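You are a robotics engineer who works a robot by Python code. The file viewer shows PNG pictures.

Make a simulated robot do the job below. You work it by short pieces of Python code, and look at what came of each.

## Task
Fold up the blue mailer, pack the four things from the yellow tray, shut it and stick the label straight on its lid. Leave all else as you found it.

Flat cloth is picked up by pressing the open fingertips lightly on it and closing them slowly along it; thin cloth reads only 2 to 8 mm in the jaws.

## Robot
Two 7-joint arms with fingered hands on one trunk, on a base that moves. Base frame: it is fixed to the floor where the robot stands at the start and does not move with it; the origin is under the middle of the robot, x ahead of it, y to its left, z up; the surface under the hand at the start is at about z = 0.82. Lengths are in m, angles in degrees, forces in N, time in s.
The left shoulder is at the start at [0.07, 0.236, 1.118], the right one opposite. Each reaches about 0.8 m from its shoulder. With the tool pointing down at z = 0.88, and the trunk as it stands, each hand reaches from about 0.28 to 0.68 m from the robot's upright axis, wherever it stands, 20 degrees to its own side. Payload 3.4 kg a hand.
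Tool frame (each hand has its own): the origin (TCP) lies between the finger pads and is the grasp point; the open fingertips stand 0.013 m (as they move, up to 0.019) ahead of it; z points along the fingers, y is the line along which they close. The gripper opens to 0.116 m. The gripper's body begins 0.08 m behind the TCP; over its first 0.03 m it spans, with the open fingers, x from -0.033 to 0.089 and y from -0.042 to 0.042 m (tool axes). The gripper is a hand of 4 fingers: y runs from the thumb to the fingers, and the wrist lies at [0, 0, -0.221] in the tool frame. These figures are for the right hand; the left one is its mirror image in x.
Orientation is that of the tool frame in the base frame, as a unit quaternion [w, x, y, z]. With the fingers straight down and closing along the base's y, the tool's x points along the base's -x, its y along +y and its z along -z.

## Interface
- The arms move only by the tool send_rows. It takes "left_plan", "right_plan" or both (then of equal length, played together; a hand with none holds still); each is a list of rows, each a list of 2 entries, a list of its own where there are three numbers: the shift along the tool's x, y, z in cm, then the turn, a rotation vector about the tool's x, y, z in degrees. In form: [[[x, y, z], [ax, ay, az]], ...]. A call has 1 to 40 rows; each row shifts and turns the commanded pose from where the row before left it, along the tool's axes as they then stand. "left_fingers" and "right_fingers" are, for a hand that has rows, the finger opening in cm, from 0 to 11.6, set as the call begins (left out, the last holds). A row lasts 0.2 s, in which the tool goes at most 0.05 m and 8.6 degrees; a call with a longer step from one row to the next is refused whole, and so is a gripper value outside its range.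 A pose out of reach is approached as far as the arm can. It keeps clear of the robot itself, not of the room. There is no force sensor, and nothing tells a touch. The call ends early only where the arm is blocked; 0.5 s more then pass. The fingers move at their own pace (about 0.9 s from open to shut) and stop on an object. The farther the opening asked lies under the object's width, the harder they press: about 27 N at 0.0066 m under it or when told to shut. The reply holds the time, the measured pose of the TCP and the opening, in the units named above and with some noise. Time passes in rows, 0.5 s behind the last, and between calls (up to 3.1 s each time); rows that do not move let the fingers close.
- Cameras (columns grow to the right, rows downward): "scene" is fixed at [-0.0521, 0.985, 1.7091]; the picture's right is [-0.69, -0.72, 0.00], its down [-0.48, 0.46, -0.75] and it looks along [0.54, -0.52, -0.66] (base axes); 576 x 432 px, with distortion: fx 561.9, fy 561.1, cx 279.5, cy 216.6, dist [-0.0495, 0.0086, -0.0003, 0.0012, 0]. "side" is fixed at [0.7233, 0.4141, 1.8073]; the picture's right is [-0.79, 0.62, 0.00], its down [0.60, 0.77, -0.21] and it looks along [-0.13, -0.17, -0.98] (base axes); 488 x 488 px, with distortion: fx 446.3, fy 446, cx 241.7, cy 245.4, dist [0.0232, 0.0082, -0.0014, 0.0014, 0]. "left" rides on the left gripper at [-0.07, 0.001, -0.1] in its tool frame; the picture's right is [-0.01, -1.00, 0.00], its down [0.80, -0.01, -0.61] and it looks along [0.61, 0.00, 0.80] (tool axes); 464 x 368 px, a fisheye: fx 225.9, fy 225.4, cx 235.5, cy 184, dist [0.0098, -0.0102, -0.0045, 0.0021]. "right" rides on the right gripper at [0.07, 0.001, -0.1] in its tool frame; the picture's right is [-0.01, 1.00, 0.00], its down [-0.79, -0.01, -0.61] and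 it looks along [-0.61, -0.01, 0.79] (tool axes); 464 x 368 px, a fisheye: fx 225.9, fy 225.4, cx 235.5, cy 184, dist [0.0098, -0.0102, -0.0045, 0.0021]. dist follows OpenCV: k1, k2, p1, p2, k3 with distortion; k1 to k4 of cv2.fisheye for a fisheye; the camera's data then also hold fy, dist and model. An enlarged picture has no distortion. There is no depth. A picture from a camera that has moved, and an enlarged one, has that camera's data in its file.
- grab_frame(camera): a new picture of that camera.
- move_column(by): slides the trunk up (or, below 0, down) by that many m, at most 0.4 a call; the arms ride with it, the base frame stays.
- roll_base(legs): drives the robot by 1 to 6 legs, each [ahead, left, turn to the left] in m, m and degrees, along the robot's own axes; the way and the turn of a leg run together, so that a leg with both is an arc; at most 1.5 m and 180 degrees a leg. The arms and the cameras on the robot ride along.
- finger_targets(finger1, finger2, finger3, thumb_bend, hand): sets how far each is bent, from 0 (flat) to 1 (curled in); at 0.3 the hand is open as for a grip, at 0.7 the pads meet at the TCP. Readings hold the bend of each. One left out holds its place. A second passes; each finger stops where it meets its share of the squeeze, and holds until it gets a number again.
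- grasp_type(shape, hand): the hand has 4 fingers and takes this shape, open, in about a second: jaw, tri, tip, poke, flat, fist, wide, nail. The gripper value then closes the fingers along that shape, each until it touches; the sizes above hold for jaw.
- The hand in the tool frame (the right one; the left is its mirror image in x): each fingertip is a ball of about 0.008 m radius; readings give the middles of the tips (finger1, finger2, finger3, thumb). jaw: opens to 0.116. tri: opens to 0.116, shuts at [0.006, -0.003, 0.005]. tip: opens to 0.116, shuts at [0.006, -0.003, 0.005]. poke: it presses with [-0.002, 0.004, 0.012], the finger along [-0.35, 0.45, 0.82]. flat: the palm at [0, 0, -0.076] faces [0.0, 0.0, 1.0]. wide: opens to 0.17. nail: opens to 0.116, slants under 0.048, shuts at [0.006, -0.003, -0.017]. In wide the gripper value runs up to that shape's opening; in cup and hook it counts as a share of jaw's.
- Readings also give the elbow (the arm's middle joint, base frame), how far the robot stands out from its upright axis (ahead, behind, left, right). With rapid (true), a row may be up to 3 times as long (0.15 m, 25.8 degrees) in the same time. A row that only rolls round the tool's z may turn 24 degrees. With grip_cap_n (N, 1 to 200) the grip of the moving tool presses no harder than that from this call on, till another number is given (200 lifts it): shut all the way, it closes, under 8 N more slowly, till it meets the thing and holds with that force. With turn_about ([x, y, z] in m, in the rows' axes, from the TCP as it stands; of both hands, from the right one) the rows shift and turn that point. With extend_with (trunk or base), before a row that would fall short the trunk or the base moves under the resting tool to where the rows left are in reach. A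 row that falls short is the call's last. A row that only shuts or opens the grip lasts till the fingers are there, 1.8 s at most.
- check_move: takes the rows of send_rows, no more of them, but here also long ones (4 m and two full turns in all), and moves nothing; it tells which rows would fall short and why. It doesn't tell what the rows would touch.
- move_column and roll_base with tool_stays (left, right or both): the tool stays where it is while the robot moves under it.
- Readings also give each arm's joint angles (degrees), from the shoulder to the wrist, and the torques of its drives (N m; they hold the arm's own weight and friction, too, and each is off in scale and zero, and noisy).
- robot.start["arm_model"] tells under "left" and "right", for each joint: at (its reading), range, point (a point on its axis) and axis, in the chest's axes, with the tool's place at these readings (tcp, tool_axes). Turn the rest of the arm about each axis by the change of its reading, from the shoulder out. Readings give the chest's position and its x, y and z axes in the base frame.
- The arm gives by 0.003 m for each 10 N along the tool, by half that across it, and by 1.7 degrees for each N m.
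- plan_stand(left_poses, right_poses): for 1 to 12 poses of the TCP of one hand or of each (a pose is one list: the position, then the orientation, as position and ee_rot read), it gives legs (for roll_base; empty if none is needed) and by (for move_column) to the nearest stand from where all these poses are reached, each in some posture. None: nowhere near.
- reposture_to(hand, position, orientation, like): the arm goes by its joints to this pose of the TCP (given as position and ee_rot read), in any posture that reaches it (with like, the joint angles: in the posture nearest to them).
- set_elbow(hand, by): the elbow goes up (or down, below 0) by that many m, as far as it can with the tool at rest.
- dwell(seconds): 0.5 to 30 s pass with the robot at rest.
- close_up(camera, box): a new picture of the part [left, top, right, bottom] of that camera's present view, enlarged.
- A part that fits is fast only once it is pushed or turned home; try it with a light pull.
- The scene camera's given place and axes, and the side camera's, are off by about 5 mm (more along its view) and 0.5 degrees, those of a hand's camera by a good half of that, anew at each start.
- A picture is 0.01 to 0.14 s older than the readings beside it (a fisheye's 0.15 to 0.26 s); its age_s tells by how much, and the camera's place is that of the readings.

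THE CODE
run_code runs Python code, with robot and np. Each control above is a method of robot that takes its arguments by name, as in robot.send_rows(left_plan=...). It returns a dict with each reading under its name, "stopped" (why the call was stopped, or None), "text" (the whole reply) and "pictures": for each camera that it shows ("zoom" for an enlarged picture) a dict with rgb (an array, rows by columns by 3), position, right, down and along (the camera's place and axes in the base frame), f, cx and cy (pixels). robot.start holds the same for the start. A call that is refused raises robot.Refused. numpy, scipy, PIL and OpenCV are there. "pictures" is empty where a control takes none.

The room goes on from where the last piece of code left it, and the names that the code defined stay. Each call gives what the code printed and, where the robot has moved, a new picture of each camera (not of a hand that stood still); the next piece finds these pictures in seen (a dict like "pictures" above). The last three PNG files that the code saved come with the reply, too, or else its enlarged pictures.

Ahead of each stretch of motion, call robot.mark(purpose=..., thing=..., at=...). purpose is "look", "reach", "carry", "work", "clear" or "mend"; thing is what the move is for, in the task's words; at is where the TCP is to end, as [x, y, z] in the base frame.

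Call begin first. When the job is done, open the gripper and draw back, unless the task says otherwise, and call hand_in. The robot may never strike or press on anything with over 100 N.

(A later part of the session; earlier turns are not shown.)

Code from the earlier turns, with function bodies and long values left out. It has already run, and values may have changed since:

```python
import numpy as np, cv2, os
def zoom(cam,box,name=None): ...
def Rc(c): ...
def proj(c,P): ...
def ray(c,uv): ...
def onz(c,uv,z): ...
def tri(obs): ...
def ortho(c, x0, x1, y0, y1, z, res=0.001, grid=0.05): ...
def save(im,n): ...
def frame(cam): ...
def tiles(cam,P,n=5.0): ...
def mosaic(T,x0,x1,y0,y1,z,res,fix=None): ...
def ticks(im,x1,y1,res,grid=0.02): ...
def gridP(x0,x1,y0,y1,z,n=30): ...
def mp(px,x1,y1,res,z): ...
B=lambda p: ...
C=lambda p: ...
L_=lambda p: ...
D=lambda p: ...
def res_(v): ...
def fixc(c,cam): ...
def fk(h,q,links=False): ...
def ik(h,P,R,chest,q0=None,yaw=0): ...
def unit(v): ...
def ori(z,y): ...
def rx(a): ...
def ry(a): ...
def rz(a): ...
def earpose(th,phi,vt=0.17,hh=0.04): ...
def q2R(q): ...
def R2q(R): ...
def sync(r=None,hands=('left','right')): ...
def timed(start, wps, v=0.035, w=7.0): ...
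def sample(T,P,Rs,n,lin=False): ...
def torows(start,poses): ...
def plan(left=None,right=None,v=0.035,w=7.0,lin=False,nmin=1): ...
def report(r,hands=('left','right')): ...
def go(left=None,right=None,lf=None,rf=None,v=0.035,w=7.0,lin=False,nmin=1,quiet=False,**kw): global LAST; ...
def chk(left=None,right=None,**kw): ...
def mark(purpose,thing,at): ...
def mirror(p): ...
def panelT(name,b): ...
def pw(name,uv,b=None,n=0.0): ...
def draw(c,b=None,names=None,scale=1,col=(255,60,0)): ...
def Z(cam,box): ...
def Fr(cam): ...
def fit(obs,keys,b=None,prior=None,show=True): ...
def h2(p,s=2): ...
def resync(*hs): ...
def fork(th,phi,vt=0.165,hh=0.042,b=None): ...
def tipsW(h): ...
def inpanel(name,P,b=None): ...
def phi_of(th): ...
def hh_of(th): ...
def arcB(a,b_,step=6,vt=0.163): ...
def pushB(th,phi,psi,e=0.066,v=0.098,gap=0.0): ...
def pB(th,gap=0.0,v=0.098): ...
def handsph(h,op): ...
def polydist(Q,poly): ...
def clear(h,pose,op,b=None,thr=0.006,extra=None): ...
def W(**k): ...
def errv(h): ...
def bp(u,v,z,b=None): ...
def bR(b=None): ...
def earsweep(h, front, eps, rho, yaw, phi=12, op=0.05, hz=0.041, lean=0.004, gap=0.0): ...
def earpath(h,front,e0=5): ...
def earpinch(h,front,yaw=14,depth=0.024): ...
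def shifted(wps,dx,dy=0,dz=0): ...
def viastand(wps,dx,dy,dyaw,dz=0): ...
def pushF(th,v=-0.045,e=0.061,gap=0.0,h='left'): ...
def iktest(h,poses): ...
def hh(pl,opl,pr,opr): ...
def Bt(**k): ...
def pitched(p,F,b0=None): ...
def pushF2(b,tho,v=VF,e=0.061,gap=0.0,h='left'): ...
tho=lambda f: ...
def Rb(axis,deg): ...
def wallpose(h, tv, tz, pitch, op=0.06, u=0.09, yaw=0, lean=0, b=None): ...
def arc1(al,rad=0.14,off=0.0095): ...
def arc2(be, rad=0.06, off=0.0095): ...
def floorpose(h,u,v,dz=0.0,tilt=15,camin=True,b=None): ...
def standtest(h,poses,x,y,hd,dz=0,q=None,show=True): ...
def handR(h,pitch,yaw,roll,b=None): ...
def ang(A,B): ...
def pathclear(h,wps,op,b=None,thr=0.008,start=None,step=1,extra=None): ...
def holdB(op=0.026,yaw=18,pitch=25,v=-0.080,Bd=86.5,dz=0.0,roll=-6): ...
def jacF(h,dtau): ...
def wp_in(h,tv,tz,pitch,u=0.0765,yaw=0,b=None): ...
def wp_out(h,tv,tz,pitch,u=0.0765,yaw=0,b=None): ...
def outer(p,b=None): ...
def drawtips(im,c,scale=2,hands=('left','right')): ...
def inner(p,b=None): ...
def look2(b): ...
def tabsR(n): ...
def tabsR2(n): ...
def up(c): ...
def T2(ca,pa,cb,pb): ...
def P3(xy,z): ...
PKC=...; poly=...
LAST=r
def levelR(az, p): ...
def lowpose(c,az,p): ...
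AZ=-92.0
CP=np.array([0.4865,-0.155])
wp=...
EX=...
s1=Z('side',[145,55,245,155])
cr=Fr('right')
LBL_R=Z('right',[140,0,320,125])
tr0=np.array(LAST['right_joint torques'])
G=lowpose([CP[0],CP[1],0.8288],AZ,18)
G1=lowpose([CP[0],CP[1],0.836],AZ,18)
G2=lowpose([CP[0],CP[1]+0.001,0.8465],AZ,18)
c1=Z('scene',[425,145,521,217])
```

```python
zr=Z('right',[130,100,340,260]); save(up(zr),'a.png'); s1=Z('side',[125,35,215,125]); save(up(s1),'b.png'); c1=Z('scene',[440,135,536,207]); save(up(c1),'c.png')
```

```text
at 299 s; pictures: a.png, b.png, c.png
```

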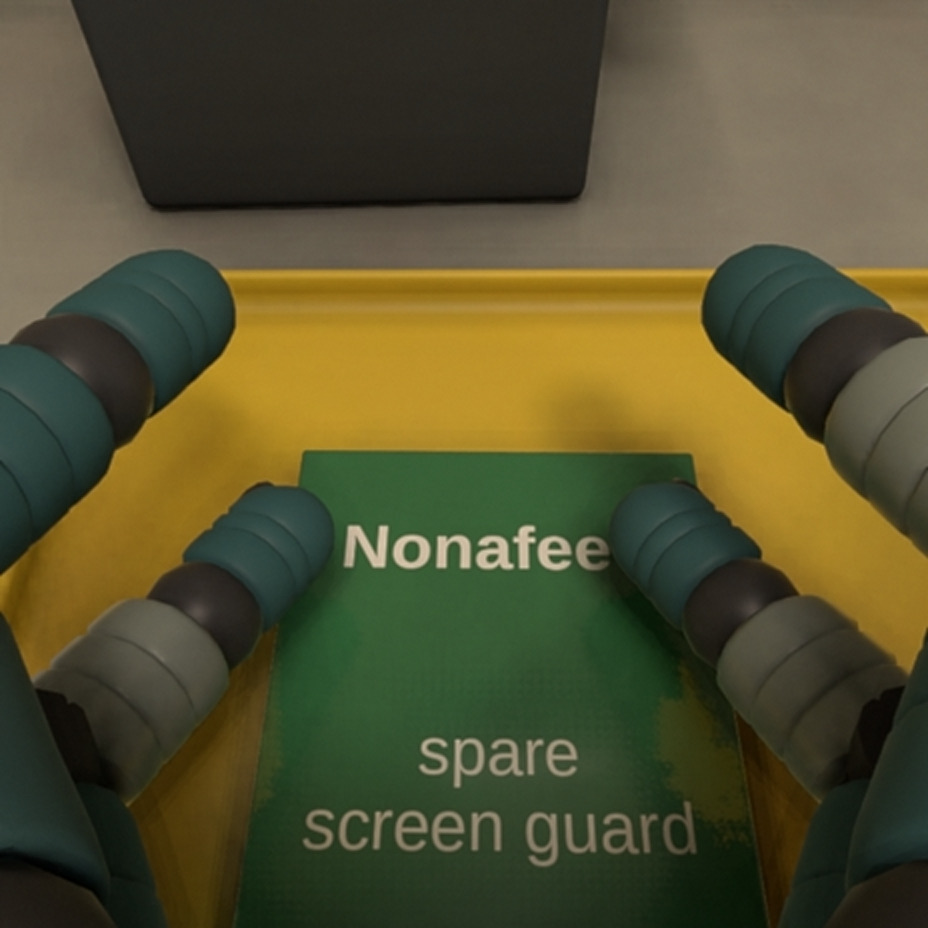

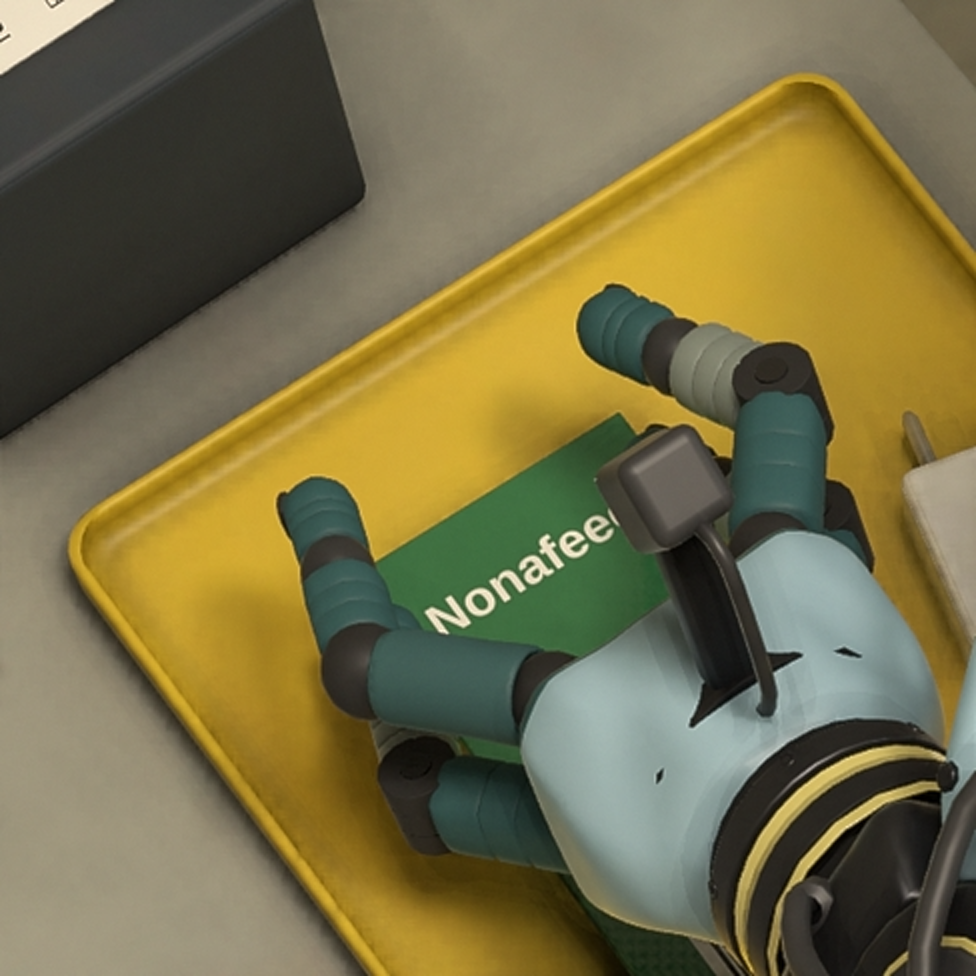

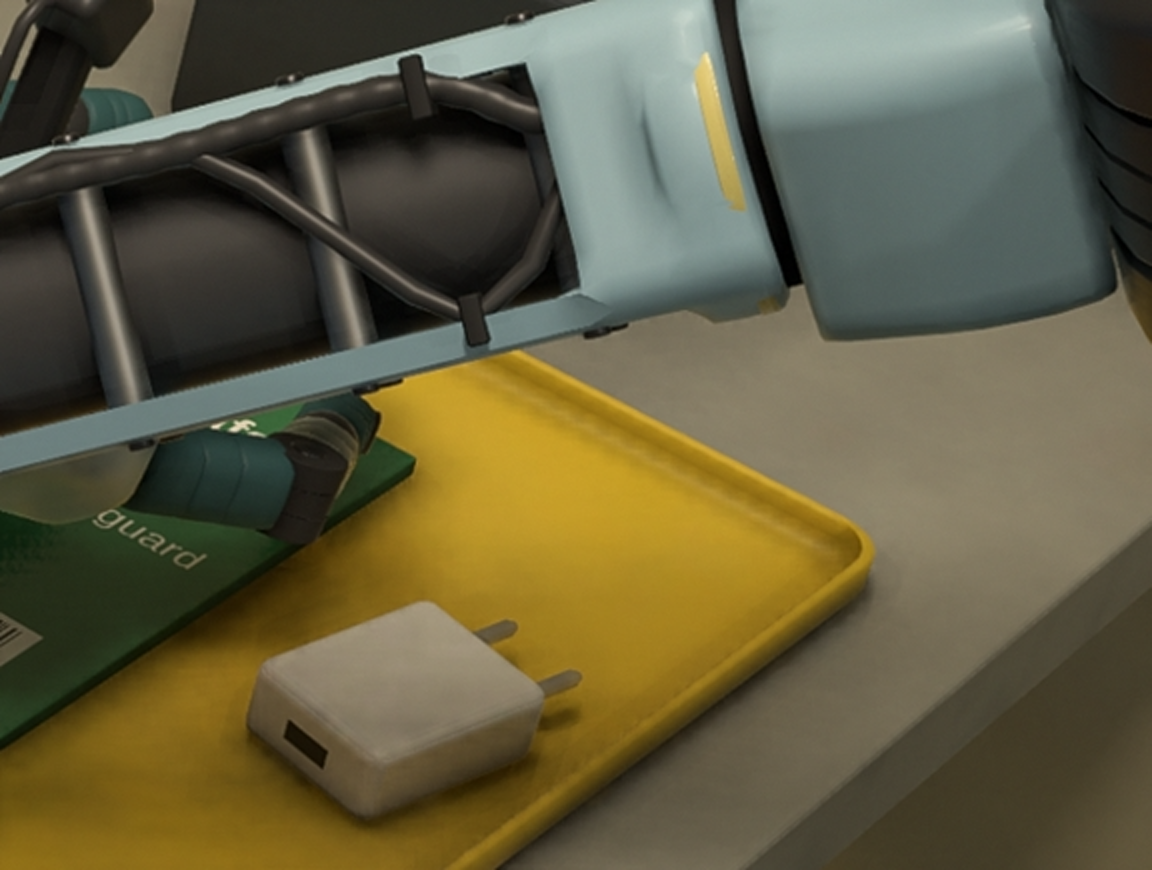

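```python
print('pack corners',onz(zr,h2((303,451)),0.828).round(4),onz(zr,h2((692,455)),0.828).round(4),T2(s1,(620,414),c1,(415,458)))
print('rim corner',T2(s1,(820,80),c1,(866,538)))
# rim line: intersect planes from the hand camera and the side camera
def plane(c,pa,pb): a,b_=ray(c,h2(pa))[0],ray(c,h2(pb))[0]; n=unit(np.cross(a,b_)); return n,n@c['position']
n1,d1=plane(zr,(260,275),(680,274)); n2,d2=plane(s1,(150,474),(720,116))
for x in(0.45,0.52): print(np.linalg.solve([n1,n2,[1,0,0]],[d1,d2,x]).round(4))
print('disp foot',onz(zr,h2((160,208)),0.82).round(4),onz(zr,h2((580,198)),0.82).round(4))
r=robot.check_move(right_plan=[[[0,0,0],[0,0,0]]]); print(r['text'])
```

```text
pack corners [ 0.5199 -0.187   0.828 ] [ 0.4447 -0.1831  0.828 ] (array([ 0.4419, -0.1823,  0.8293]), [np.float64(9.692396127453598e-05), np.float64(9.692396127458087e-05)])
rim corner (array([ 0.3567, -0.2198,  0.8349]), [np.float64(0.00039098689818927194), np.float64(0.0003909868981892925)])
[ 0.45   -0.2313  0.8305]
[ 0.52   -0.2337  0.8307]
disp foot [ 0.5637 -0.2721  0.82  ] [ 0.456  -0.2717  0.82  ]
every row is in reach
right fingertips at the last pose, as now bent (base frame): [[0.449, -0.166, 0.884], [0.451, -0.154, 0.848], [0.523, -0.156, 0.848], [0.525, -0.168, 0.884]]
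at 299 s; pictures: scene, side
```

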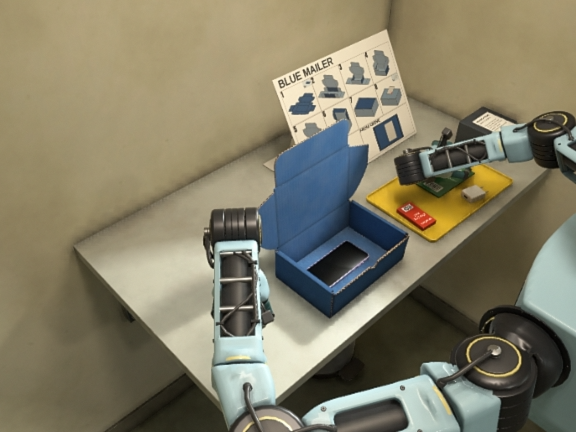

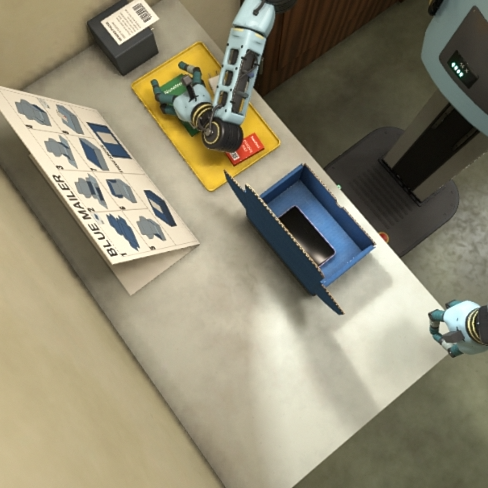

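```python
AZ=-93.0; CP=np.array([0.4858,-0.118]); PT=16
G=lowpose([CP[0],CP[1],0.8285],AZ,PT); resync('right')
wp=[lowpose([CP[0],CP[1]-0.012,0.844],AZ,17)+(0.008,),lowpose([CP[0],CP[1],0.836],AZ,PT)+(0.006,),G+(0.004,)]
d=np.array([np.cos(np.radians(AZ)),np.sin(np.radians(AZ))])
def LP(s,z,p=PT): c=CP+d*s; return lowpose([c[0],c[1],z],AZ,p)
r=chk(right=wp+[LP(0,0.846),LP(0.062,0.846),LP(0.062,0.838)]); print(clear('right',G,0.079,extra=EX))
if 'every row' in r['text']:
    mark('mend','spare screen guard',G[0])
    go(right=wp,rf=7.9,grip_cap_n=200,quiet=True); print(errv('right').round(1),jacF('right',np.array(LAST['right_joint torques'])-tr0).round(1),tipsW('right').round(4),LAST['right_fingertips'])
    save(up(Z('right',[130,130,340,260])),'c.png')
    go(right=[G],rf=6.2,grip_cap_n=3,nmin=7,quiet=True); print(errv('right').round(1),jacF('right',np.array(LAST['right_joint torques'])-tr0).round(1),tipsW('right').round(4),LAST['right_fingertips'])
    save(up(Z('right',[130,130,340,260])),'a.png'); c1=Z('scene',[415,150,511,222]); save(up(c1),'b.png')
```

```text
11 every row is in reach
right fingertips at the last pose, as now bent (base frame): [[0.443, -0.188, 0.875], [0.446, -0.178, 0.838], [0.518, -0.182, 0.838], [0.519, -0.192, 0.875]]
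['table/f2tip 0', 'chg/f2kn 5', 'floor/f2tip -3', 'pack/f3tip 2']
[-1.4  1.2  2.4] [-0.8 -1.5  2.9] [[ 0.4365 -0.1249  0.8668]
 [ 0.4371 -0.1147  0.8309]
 [ 0.5307 -0.1189  0.8312]
 [ 0.5315 -0.1295  0.8683]] [[0.0185, 0.0474, 0.0052], [-0.0189, 0.0474, 0.0054], [-0.0187, -0.0463, 0.0047], [0.0198, -0.0477, 0.0045]]
[-1.2  1.4  1.8] [-1.7 -0.3  3.8] [[ 0.4449 -0.125   0.8668]
 [ 0.4427 -0.1147  0.8306]
 [ 0.5272 -0.119   0.8299]
 [ 0.5226 -0.1291  0.8665]] [[0.019, 0.0392, 0.0049], [-0.0186, 0.042, 0.0053], [-0.0192, -0.0427, 0.0054], [0.0188, -0.0386, 0.0051]]
at 304 s; pictures: scene, right, side, c.png, a.png, b.png
```

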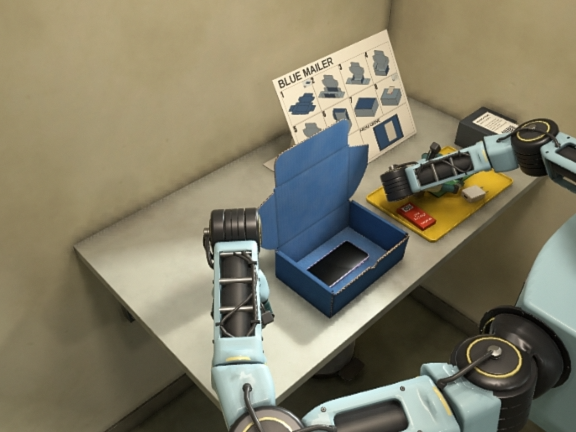

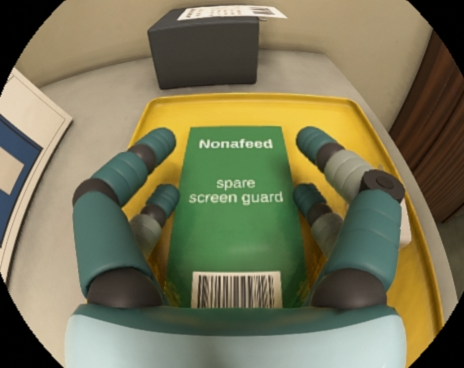

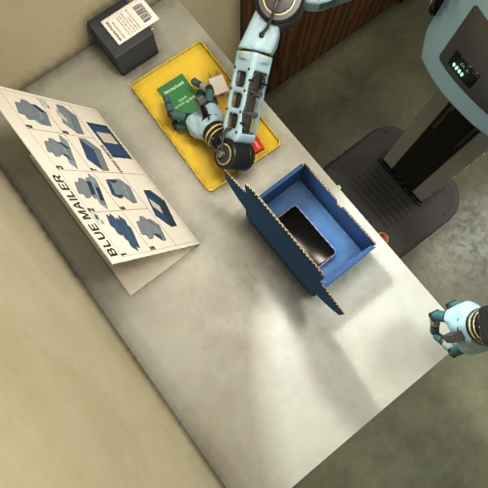

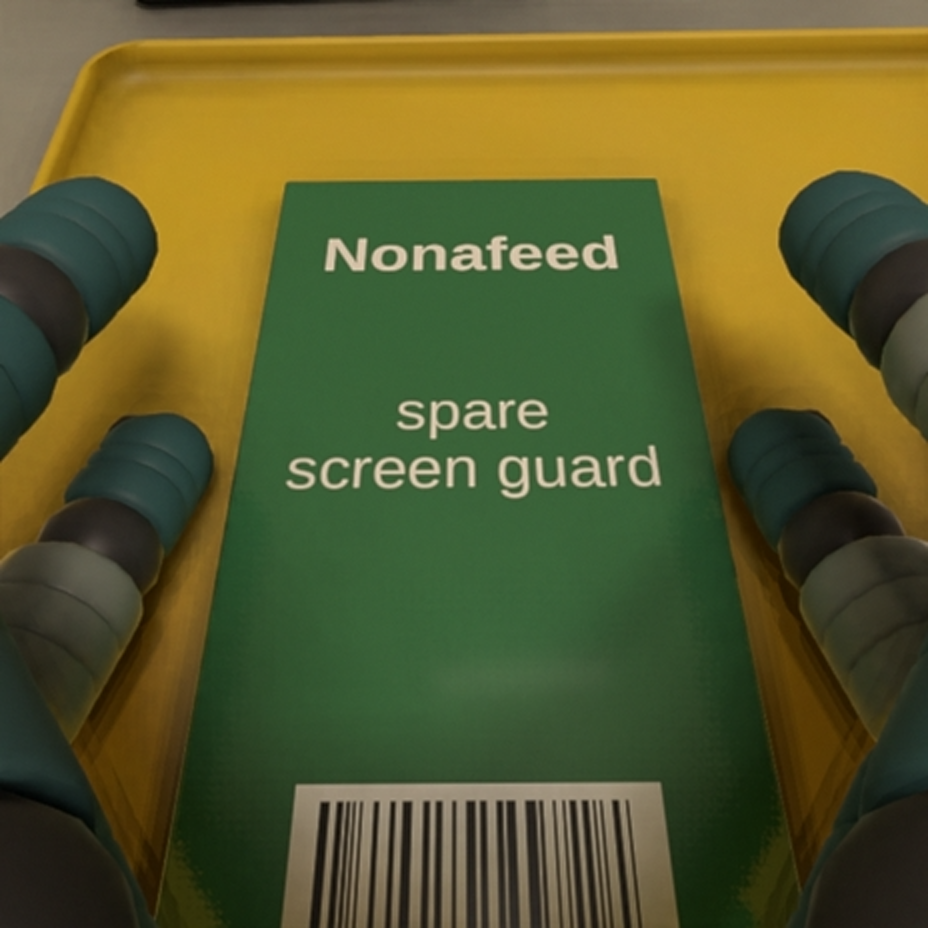

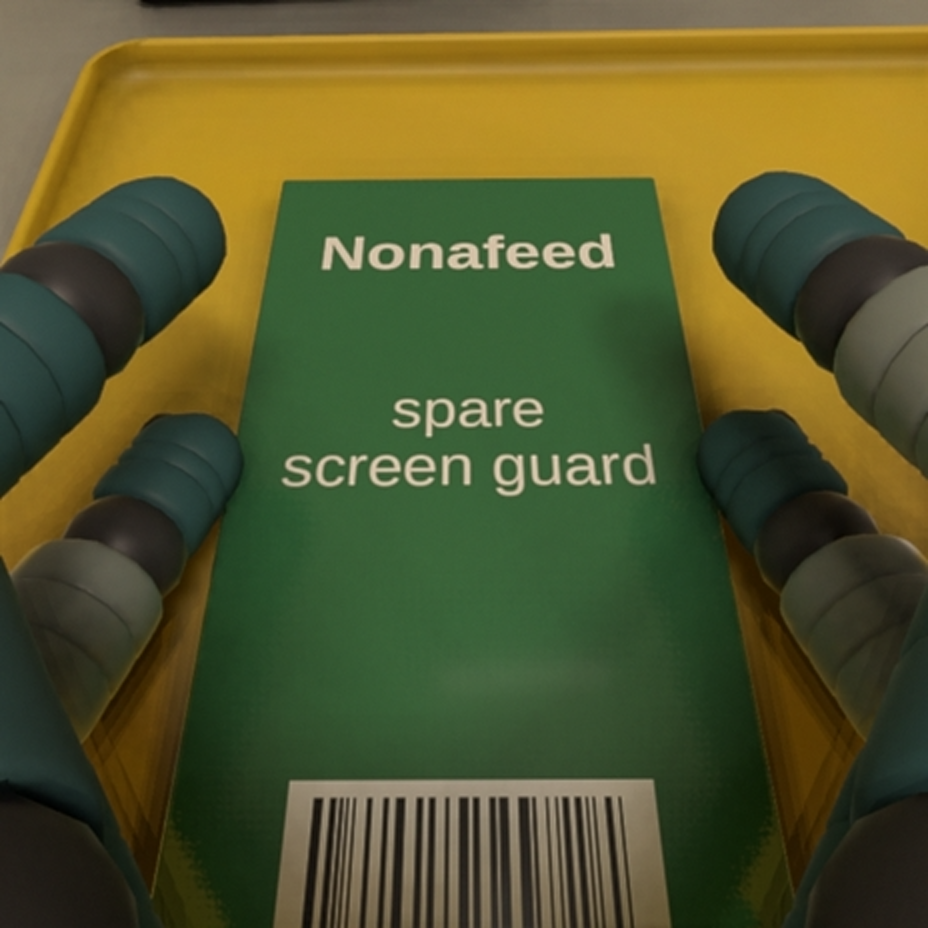

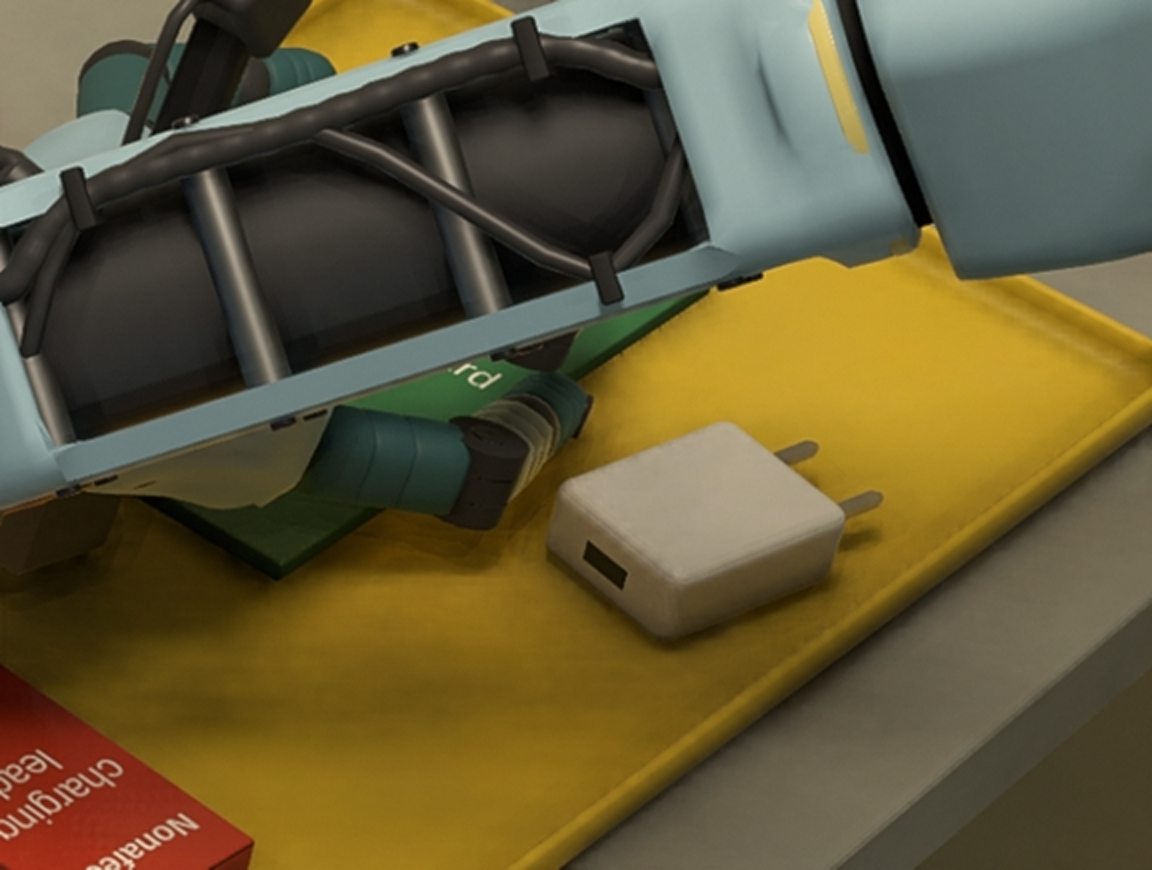

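```python
mark('mend','spare screen guard',LP(0.062,0.839)[0])
go(right=[LP(0,0.8250)],nmin=2,quiet=True); print(errv('right').round(1),jacF('right',np.array(LAST['right_joint torques'])-tr0).round(1),tipsW('right').round(4),LAST['right_fingertips'])
go(right=[LP(0.0,0.834)+(0.006,),LP(0.012,0.8465)+(0.012,),LP(0.055,0.8465)+(0.022,),LP(0.063,0.840)+(0.009,)]); print(tipsW('right').round(4),LAST['right_fingertips'])
save(up(Z('right',[130,100,340,260])),'a.png'); c1=Z('scene',[425,135,521,207]); save(up(c1),'b.png'); s1=Z('side',[125,35,215,125]); save(up(s1),'c.png')
```

```text
[-1.1  1.6  5. ] [-1.8 -2.1 14.3] [[ 0.4451 -0.1247  0.8665]
 [ 0.4428 -0.1148  0.8303]
 [ 0.5274 -0.1189  0.8297]
 [ 0.5228 -0.1287  0.8663]] [[0.019, 0.0392, 0.0049], [-0.0186, 0.042, 0.0053], [-0.0192, -0.0427, 0.0054], [0.0188, -0.0386, 0.0051]]
rows 7
t 306.8 stopped None
  left [0.4078 0.6304 0.9499] err mm [-0.1 -1.3 -1. ] deg [ 0.1 -0.1  0. ] open 0.0001 q [80, 70, -69, 110, 90, -102, -64]
  right [ 0.4816 -0.1814  0.8601] err mm [-0.9 -0.1  0.5] deg [0.1 0.1 0.1] open 0.0615 q [80, 41, -112, 72, 34, -110, -140]
[[ 0.442  -0.1894  0.877 ]
 [ 0.4429 -0.1796  0.8404]
 [ 0.5205 -0.1833  0.8404]
 [ 0.5197 -0.1934  0.8767]] [[0.019, 0.0392, 0.0049], [-0.0189, 0.0387, 0.0056], [-0.0189, -0.039, 0.0054], [0.0188, -0.0386, 0.0051]]
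at 307 s; pictures: scene, right, side, a.png, b.png, c.png
```

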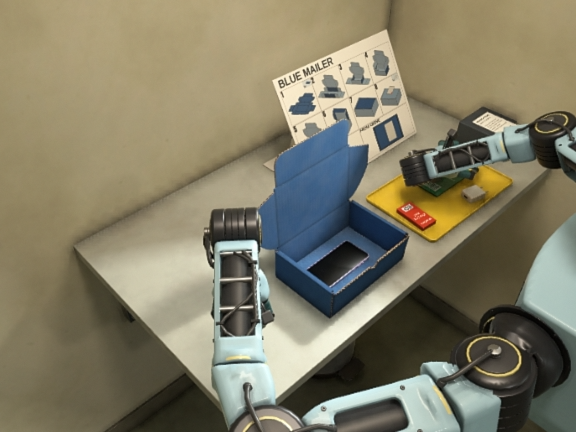

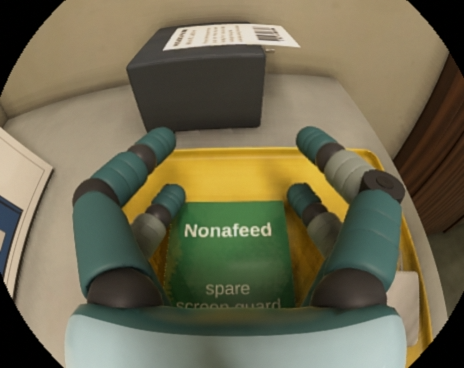

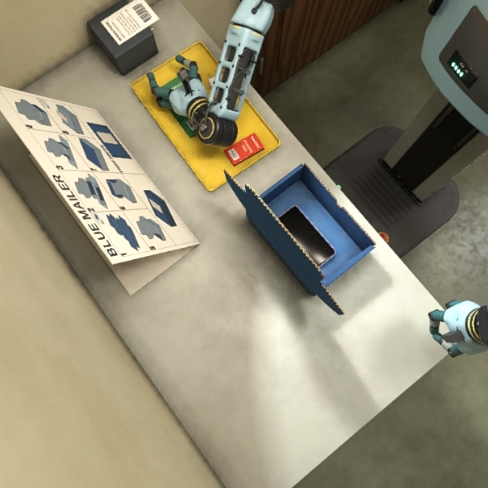

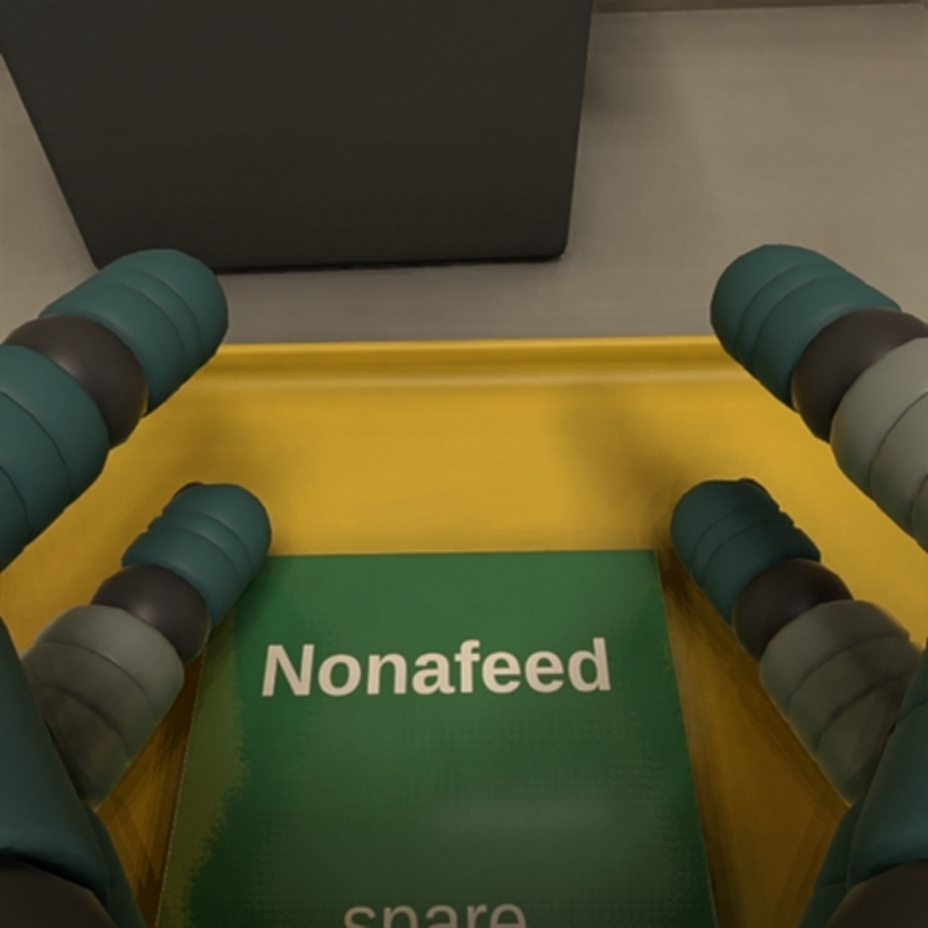

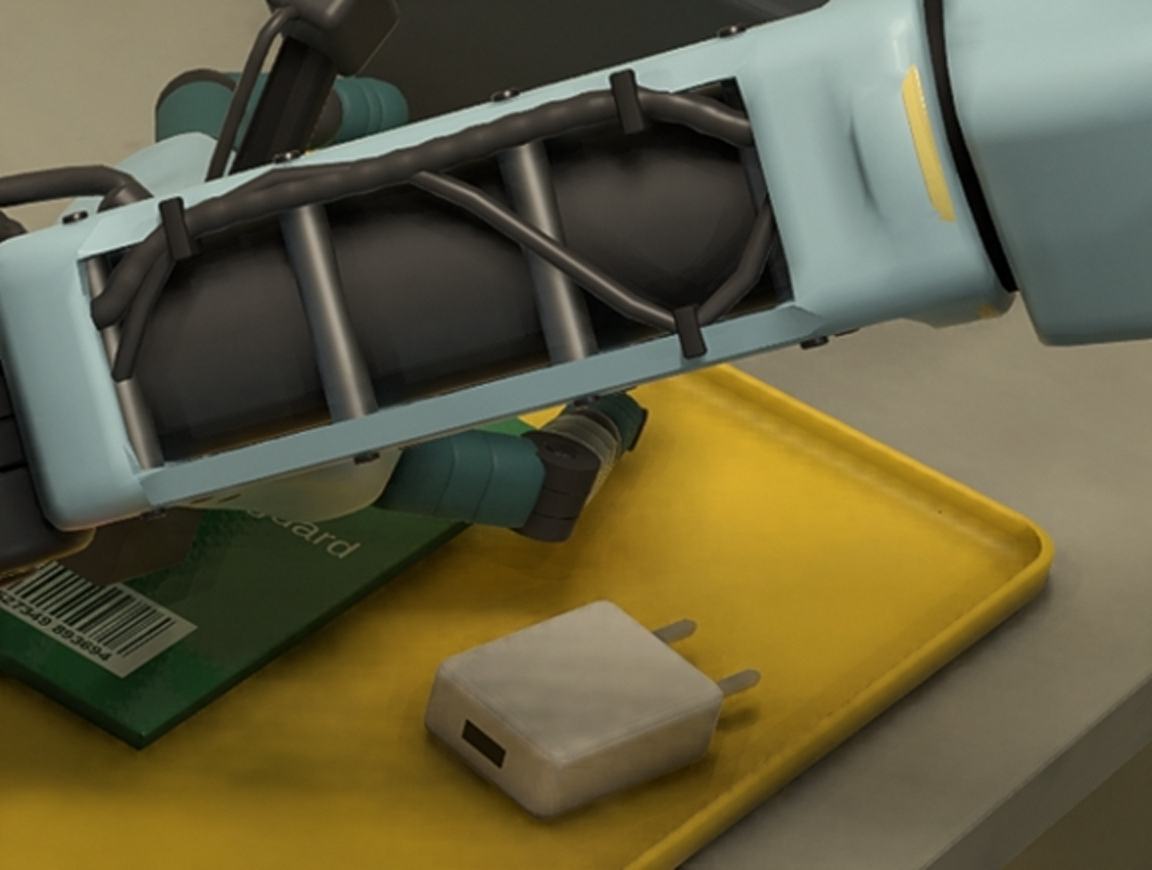

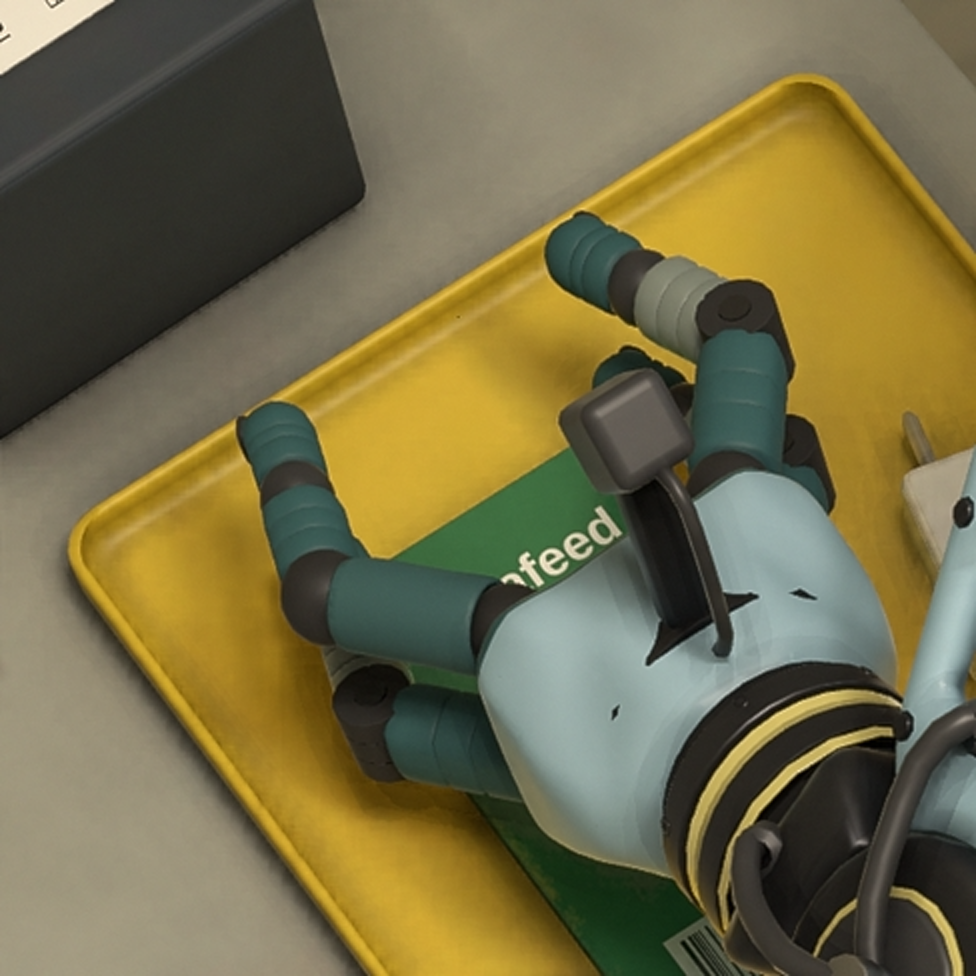

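```python
zr=Z('right',[130,100,340,260]); s2=Z('side',[200,115,285,200]); c2=Z('scene',[370,180,466,252]); s1=Z('side',[150,60,240,150])
save(up(s2),'a.png'); save(up(c2),'b.png'); save(up(s1),'c.png')
print(onz(zr,h2((657,550)),0.828).round(4),onz(zr,h2((163,900)),0.828).round(4),onz(zr,h2((712,900)),0.828).round(4))
```

```text
[ 0.4489 -0.1826  0.828 ] [ 0.5246 -0.1318  0.828 ] [ 0.4515 -0.1278  0.828 ]
at 307 s; pictures: a.png, b.png, c.png
```

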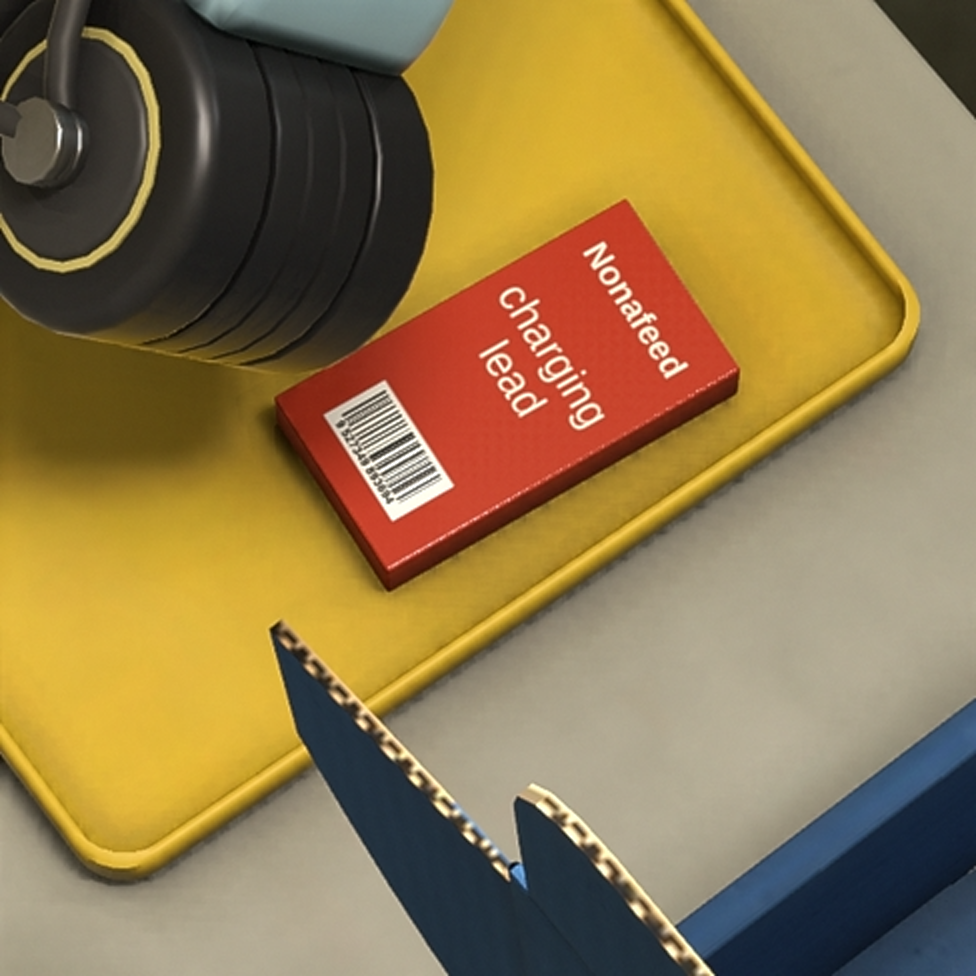

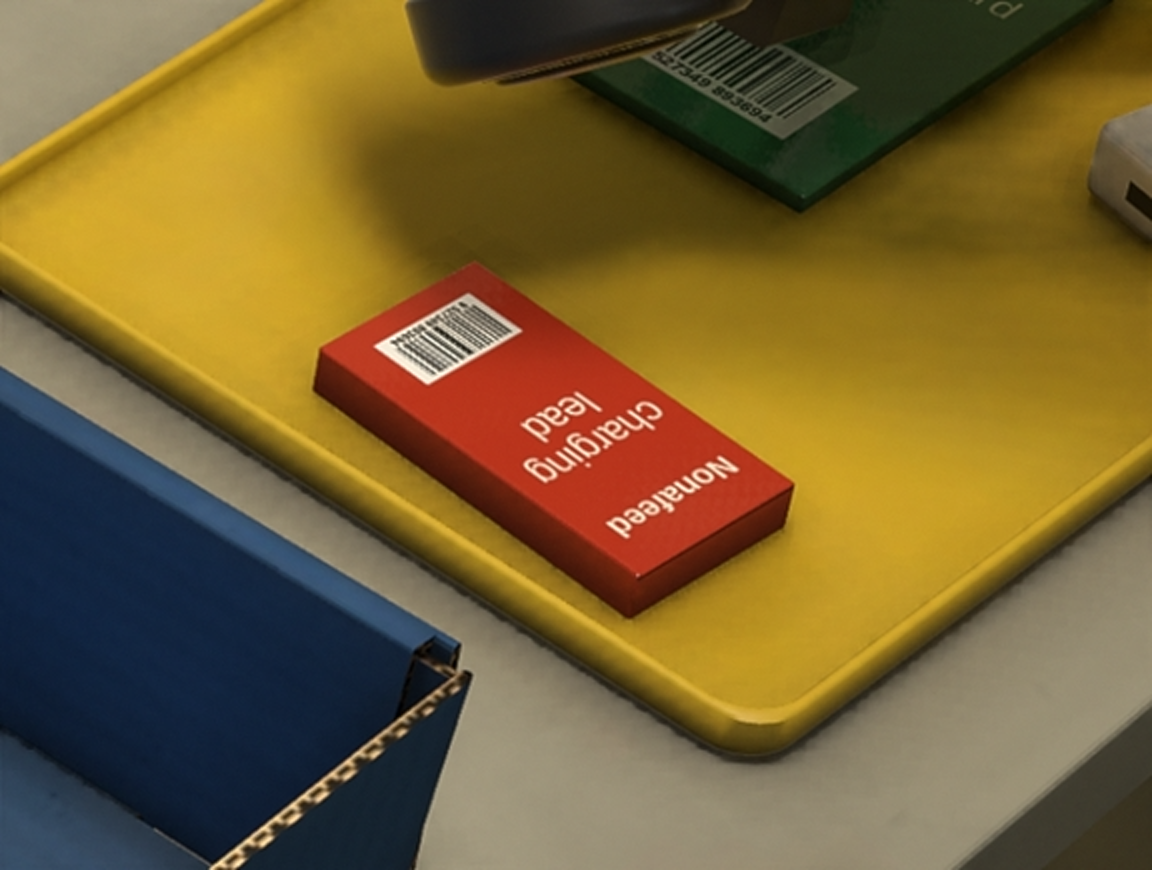

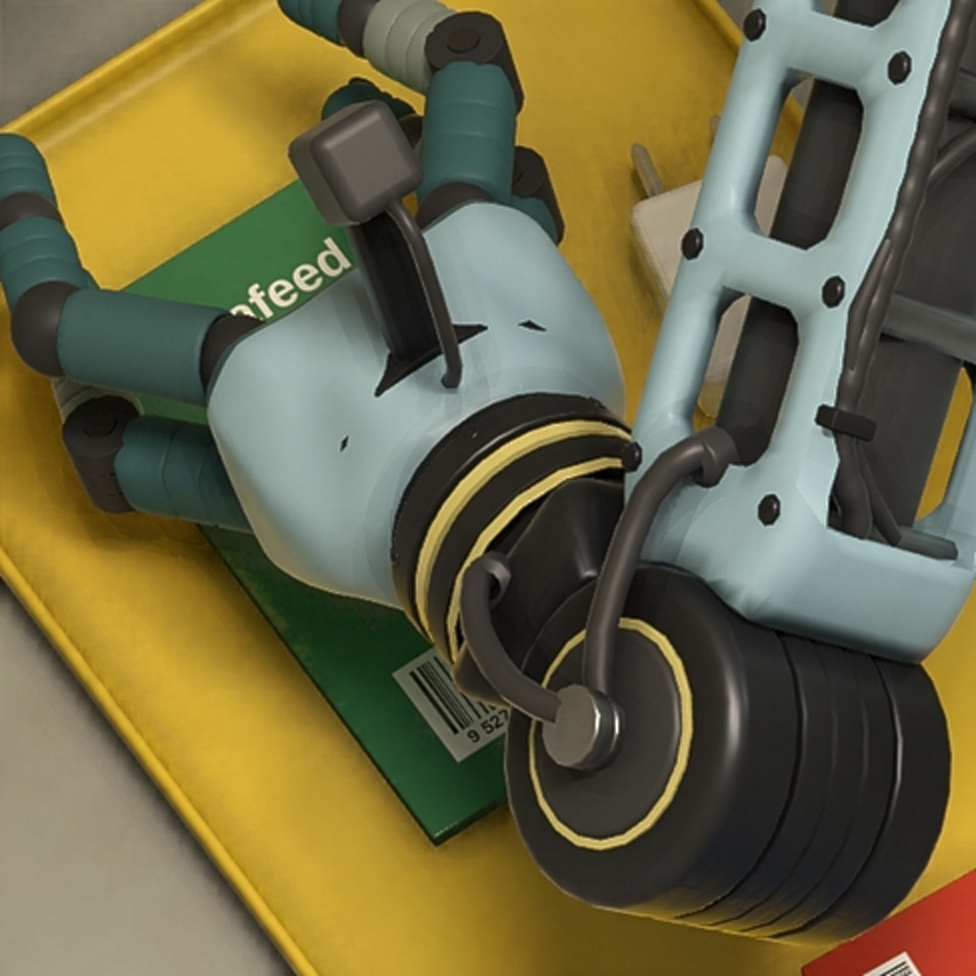

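```python
c1=Fr('scene'); c2=Fr('side'); c3=Fr('right')
save(up(c1),'a.png'); save(up(c2),'b.png'); save(up(c3),'c.png')
```

```text
at 307 s; pictures: a.png, b.png, c.png
```

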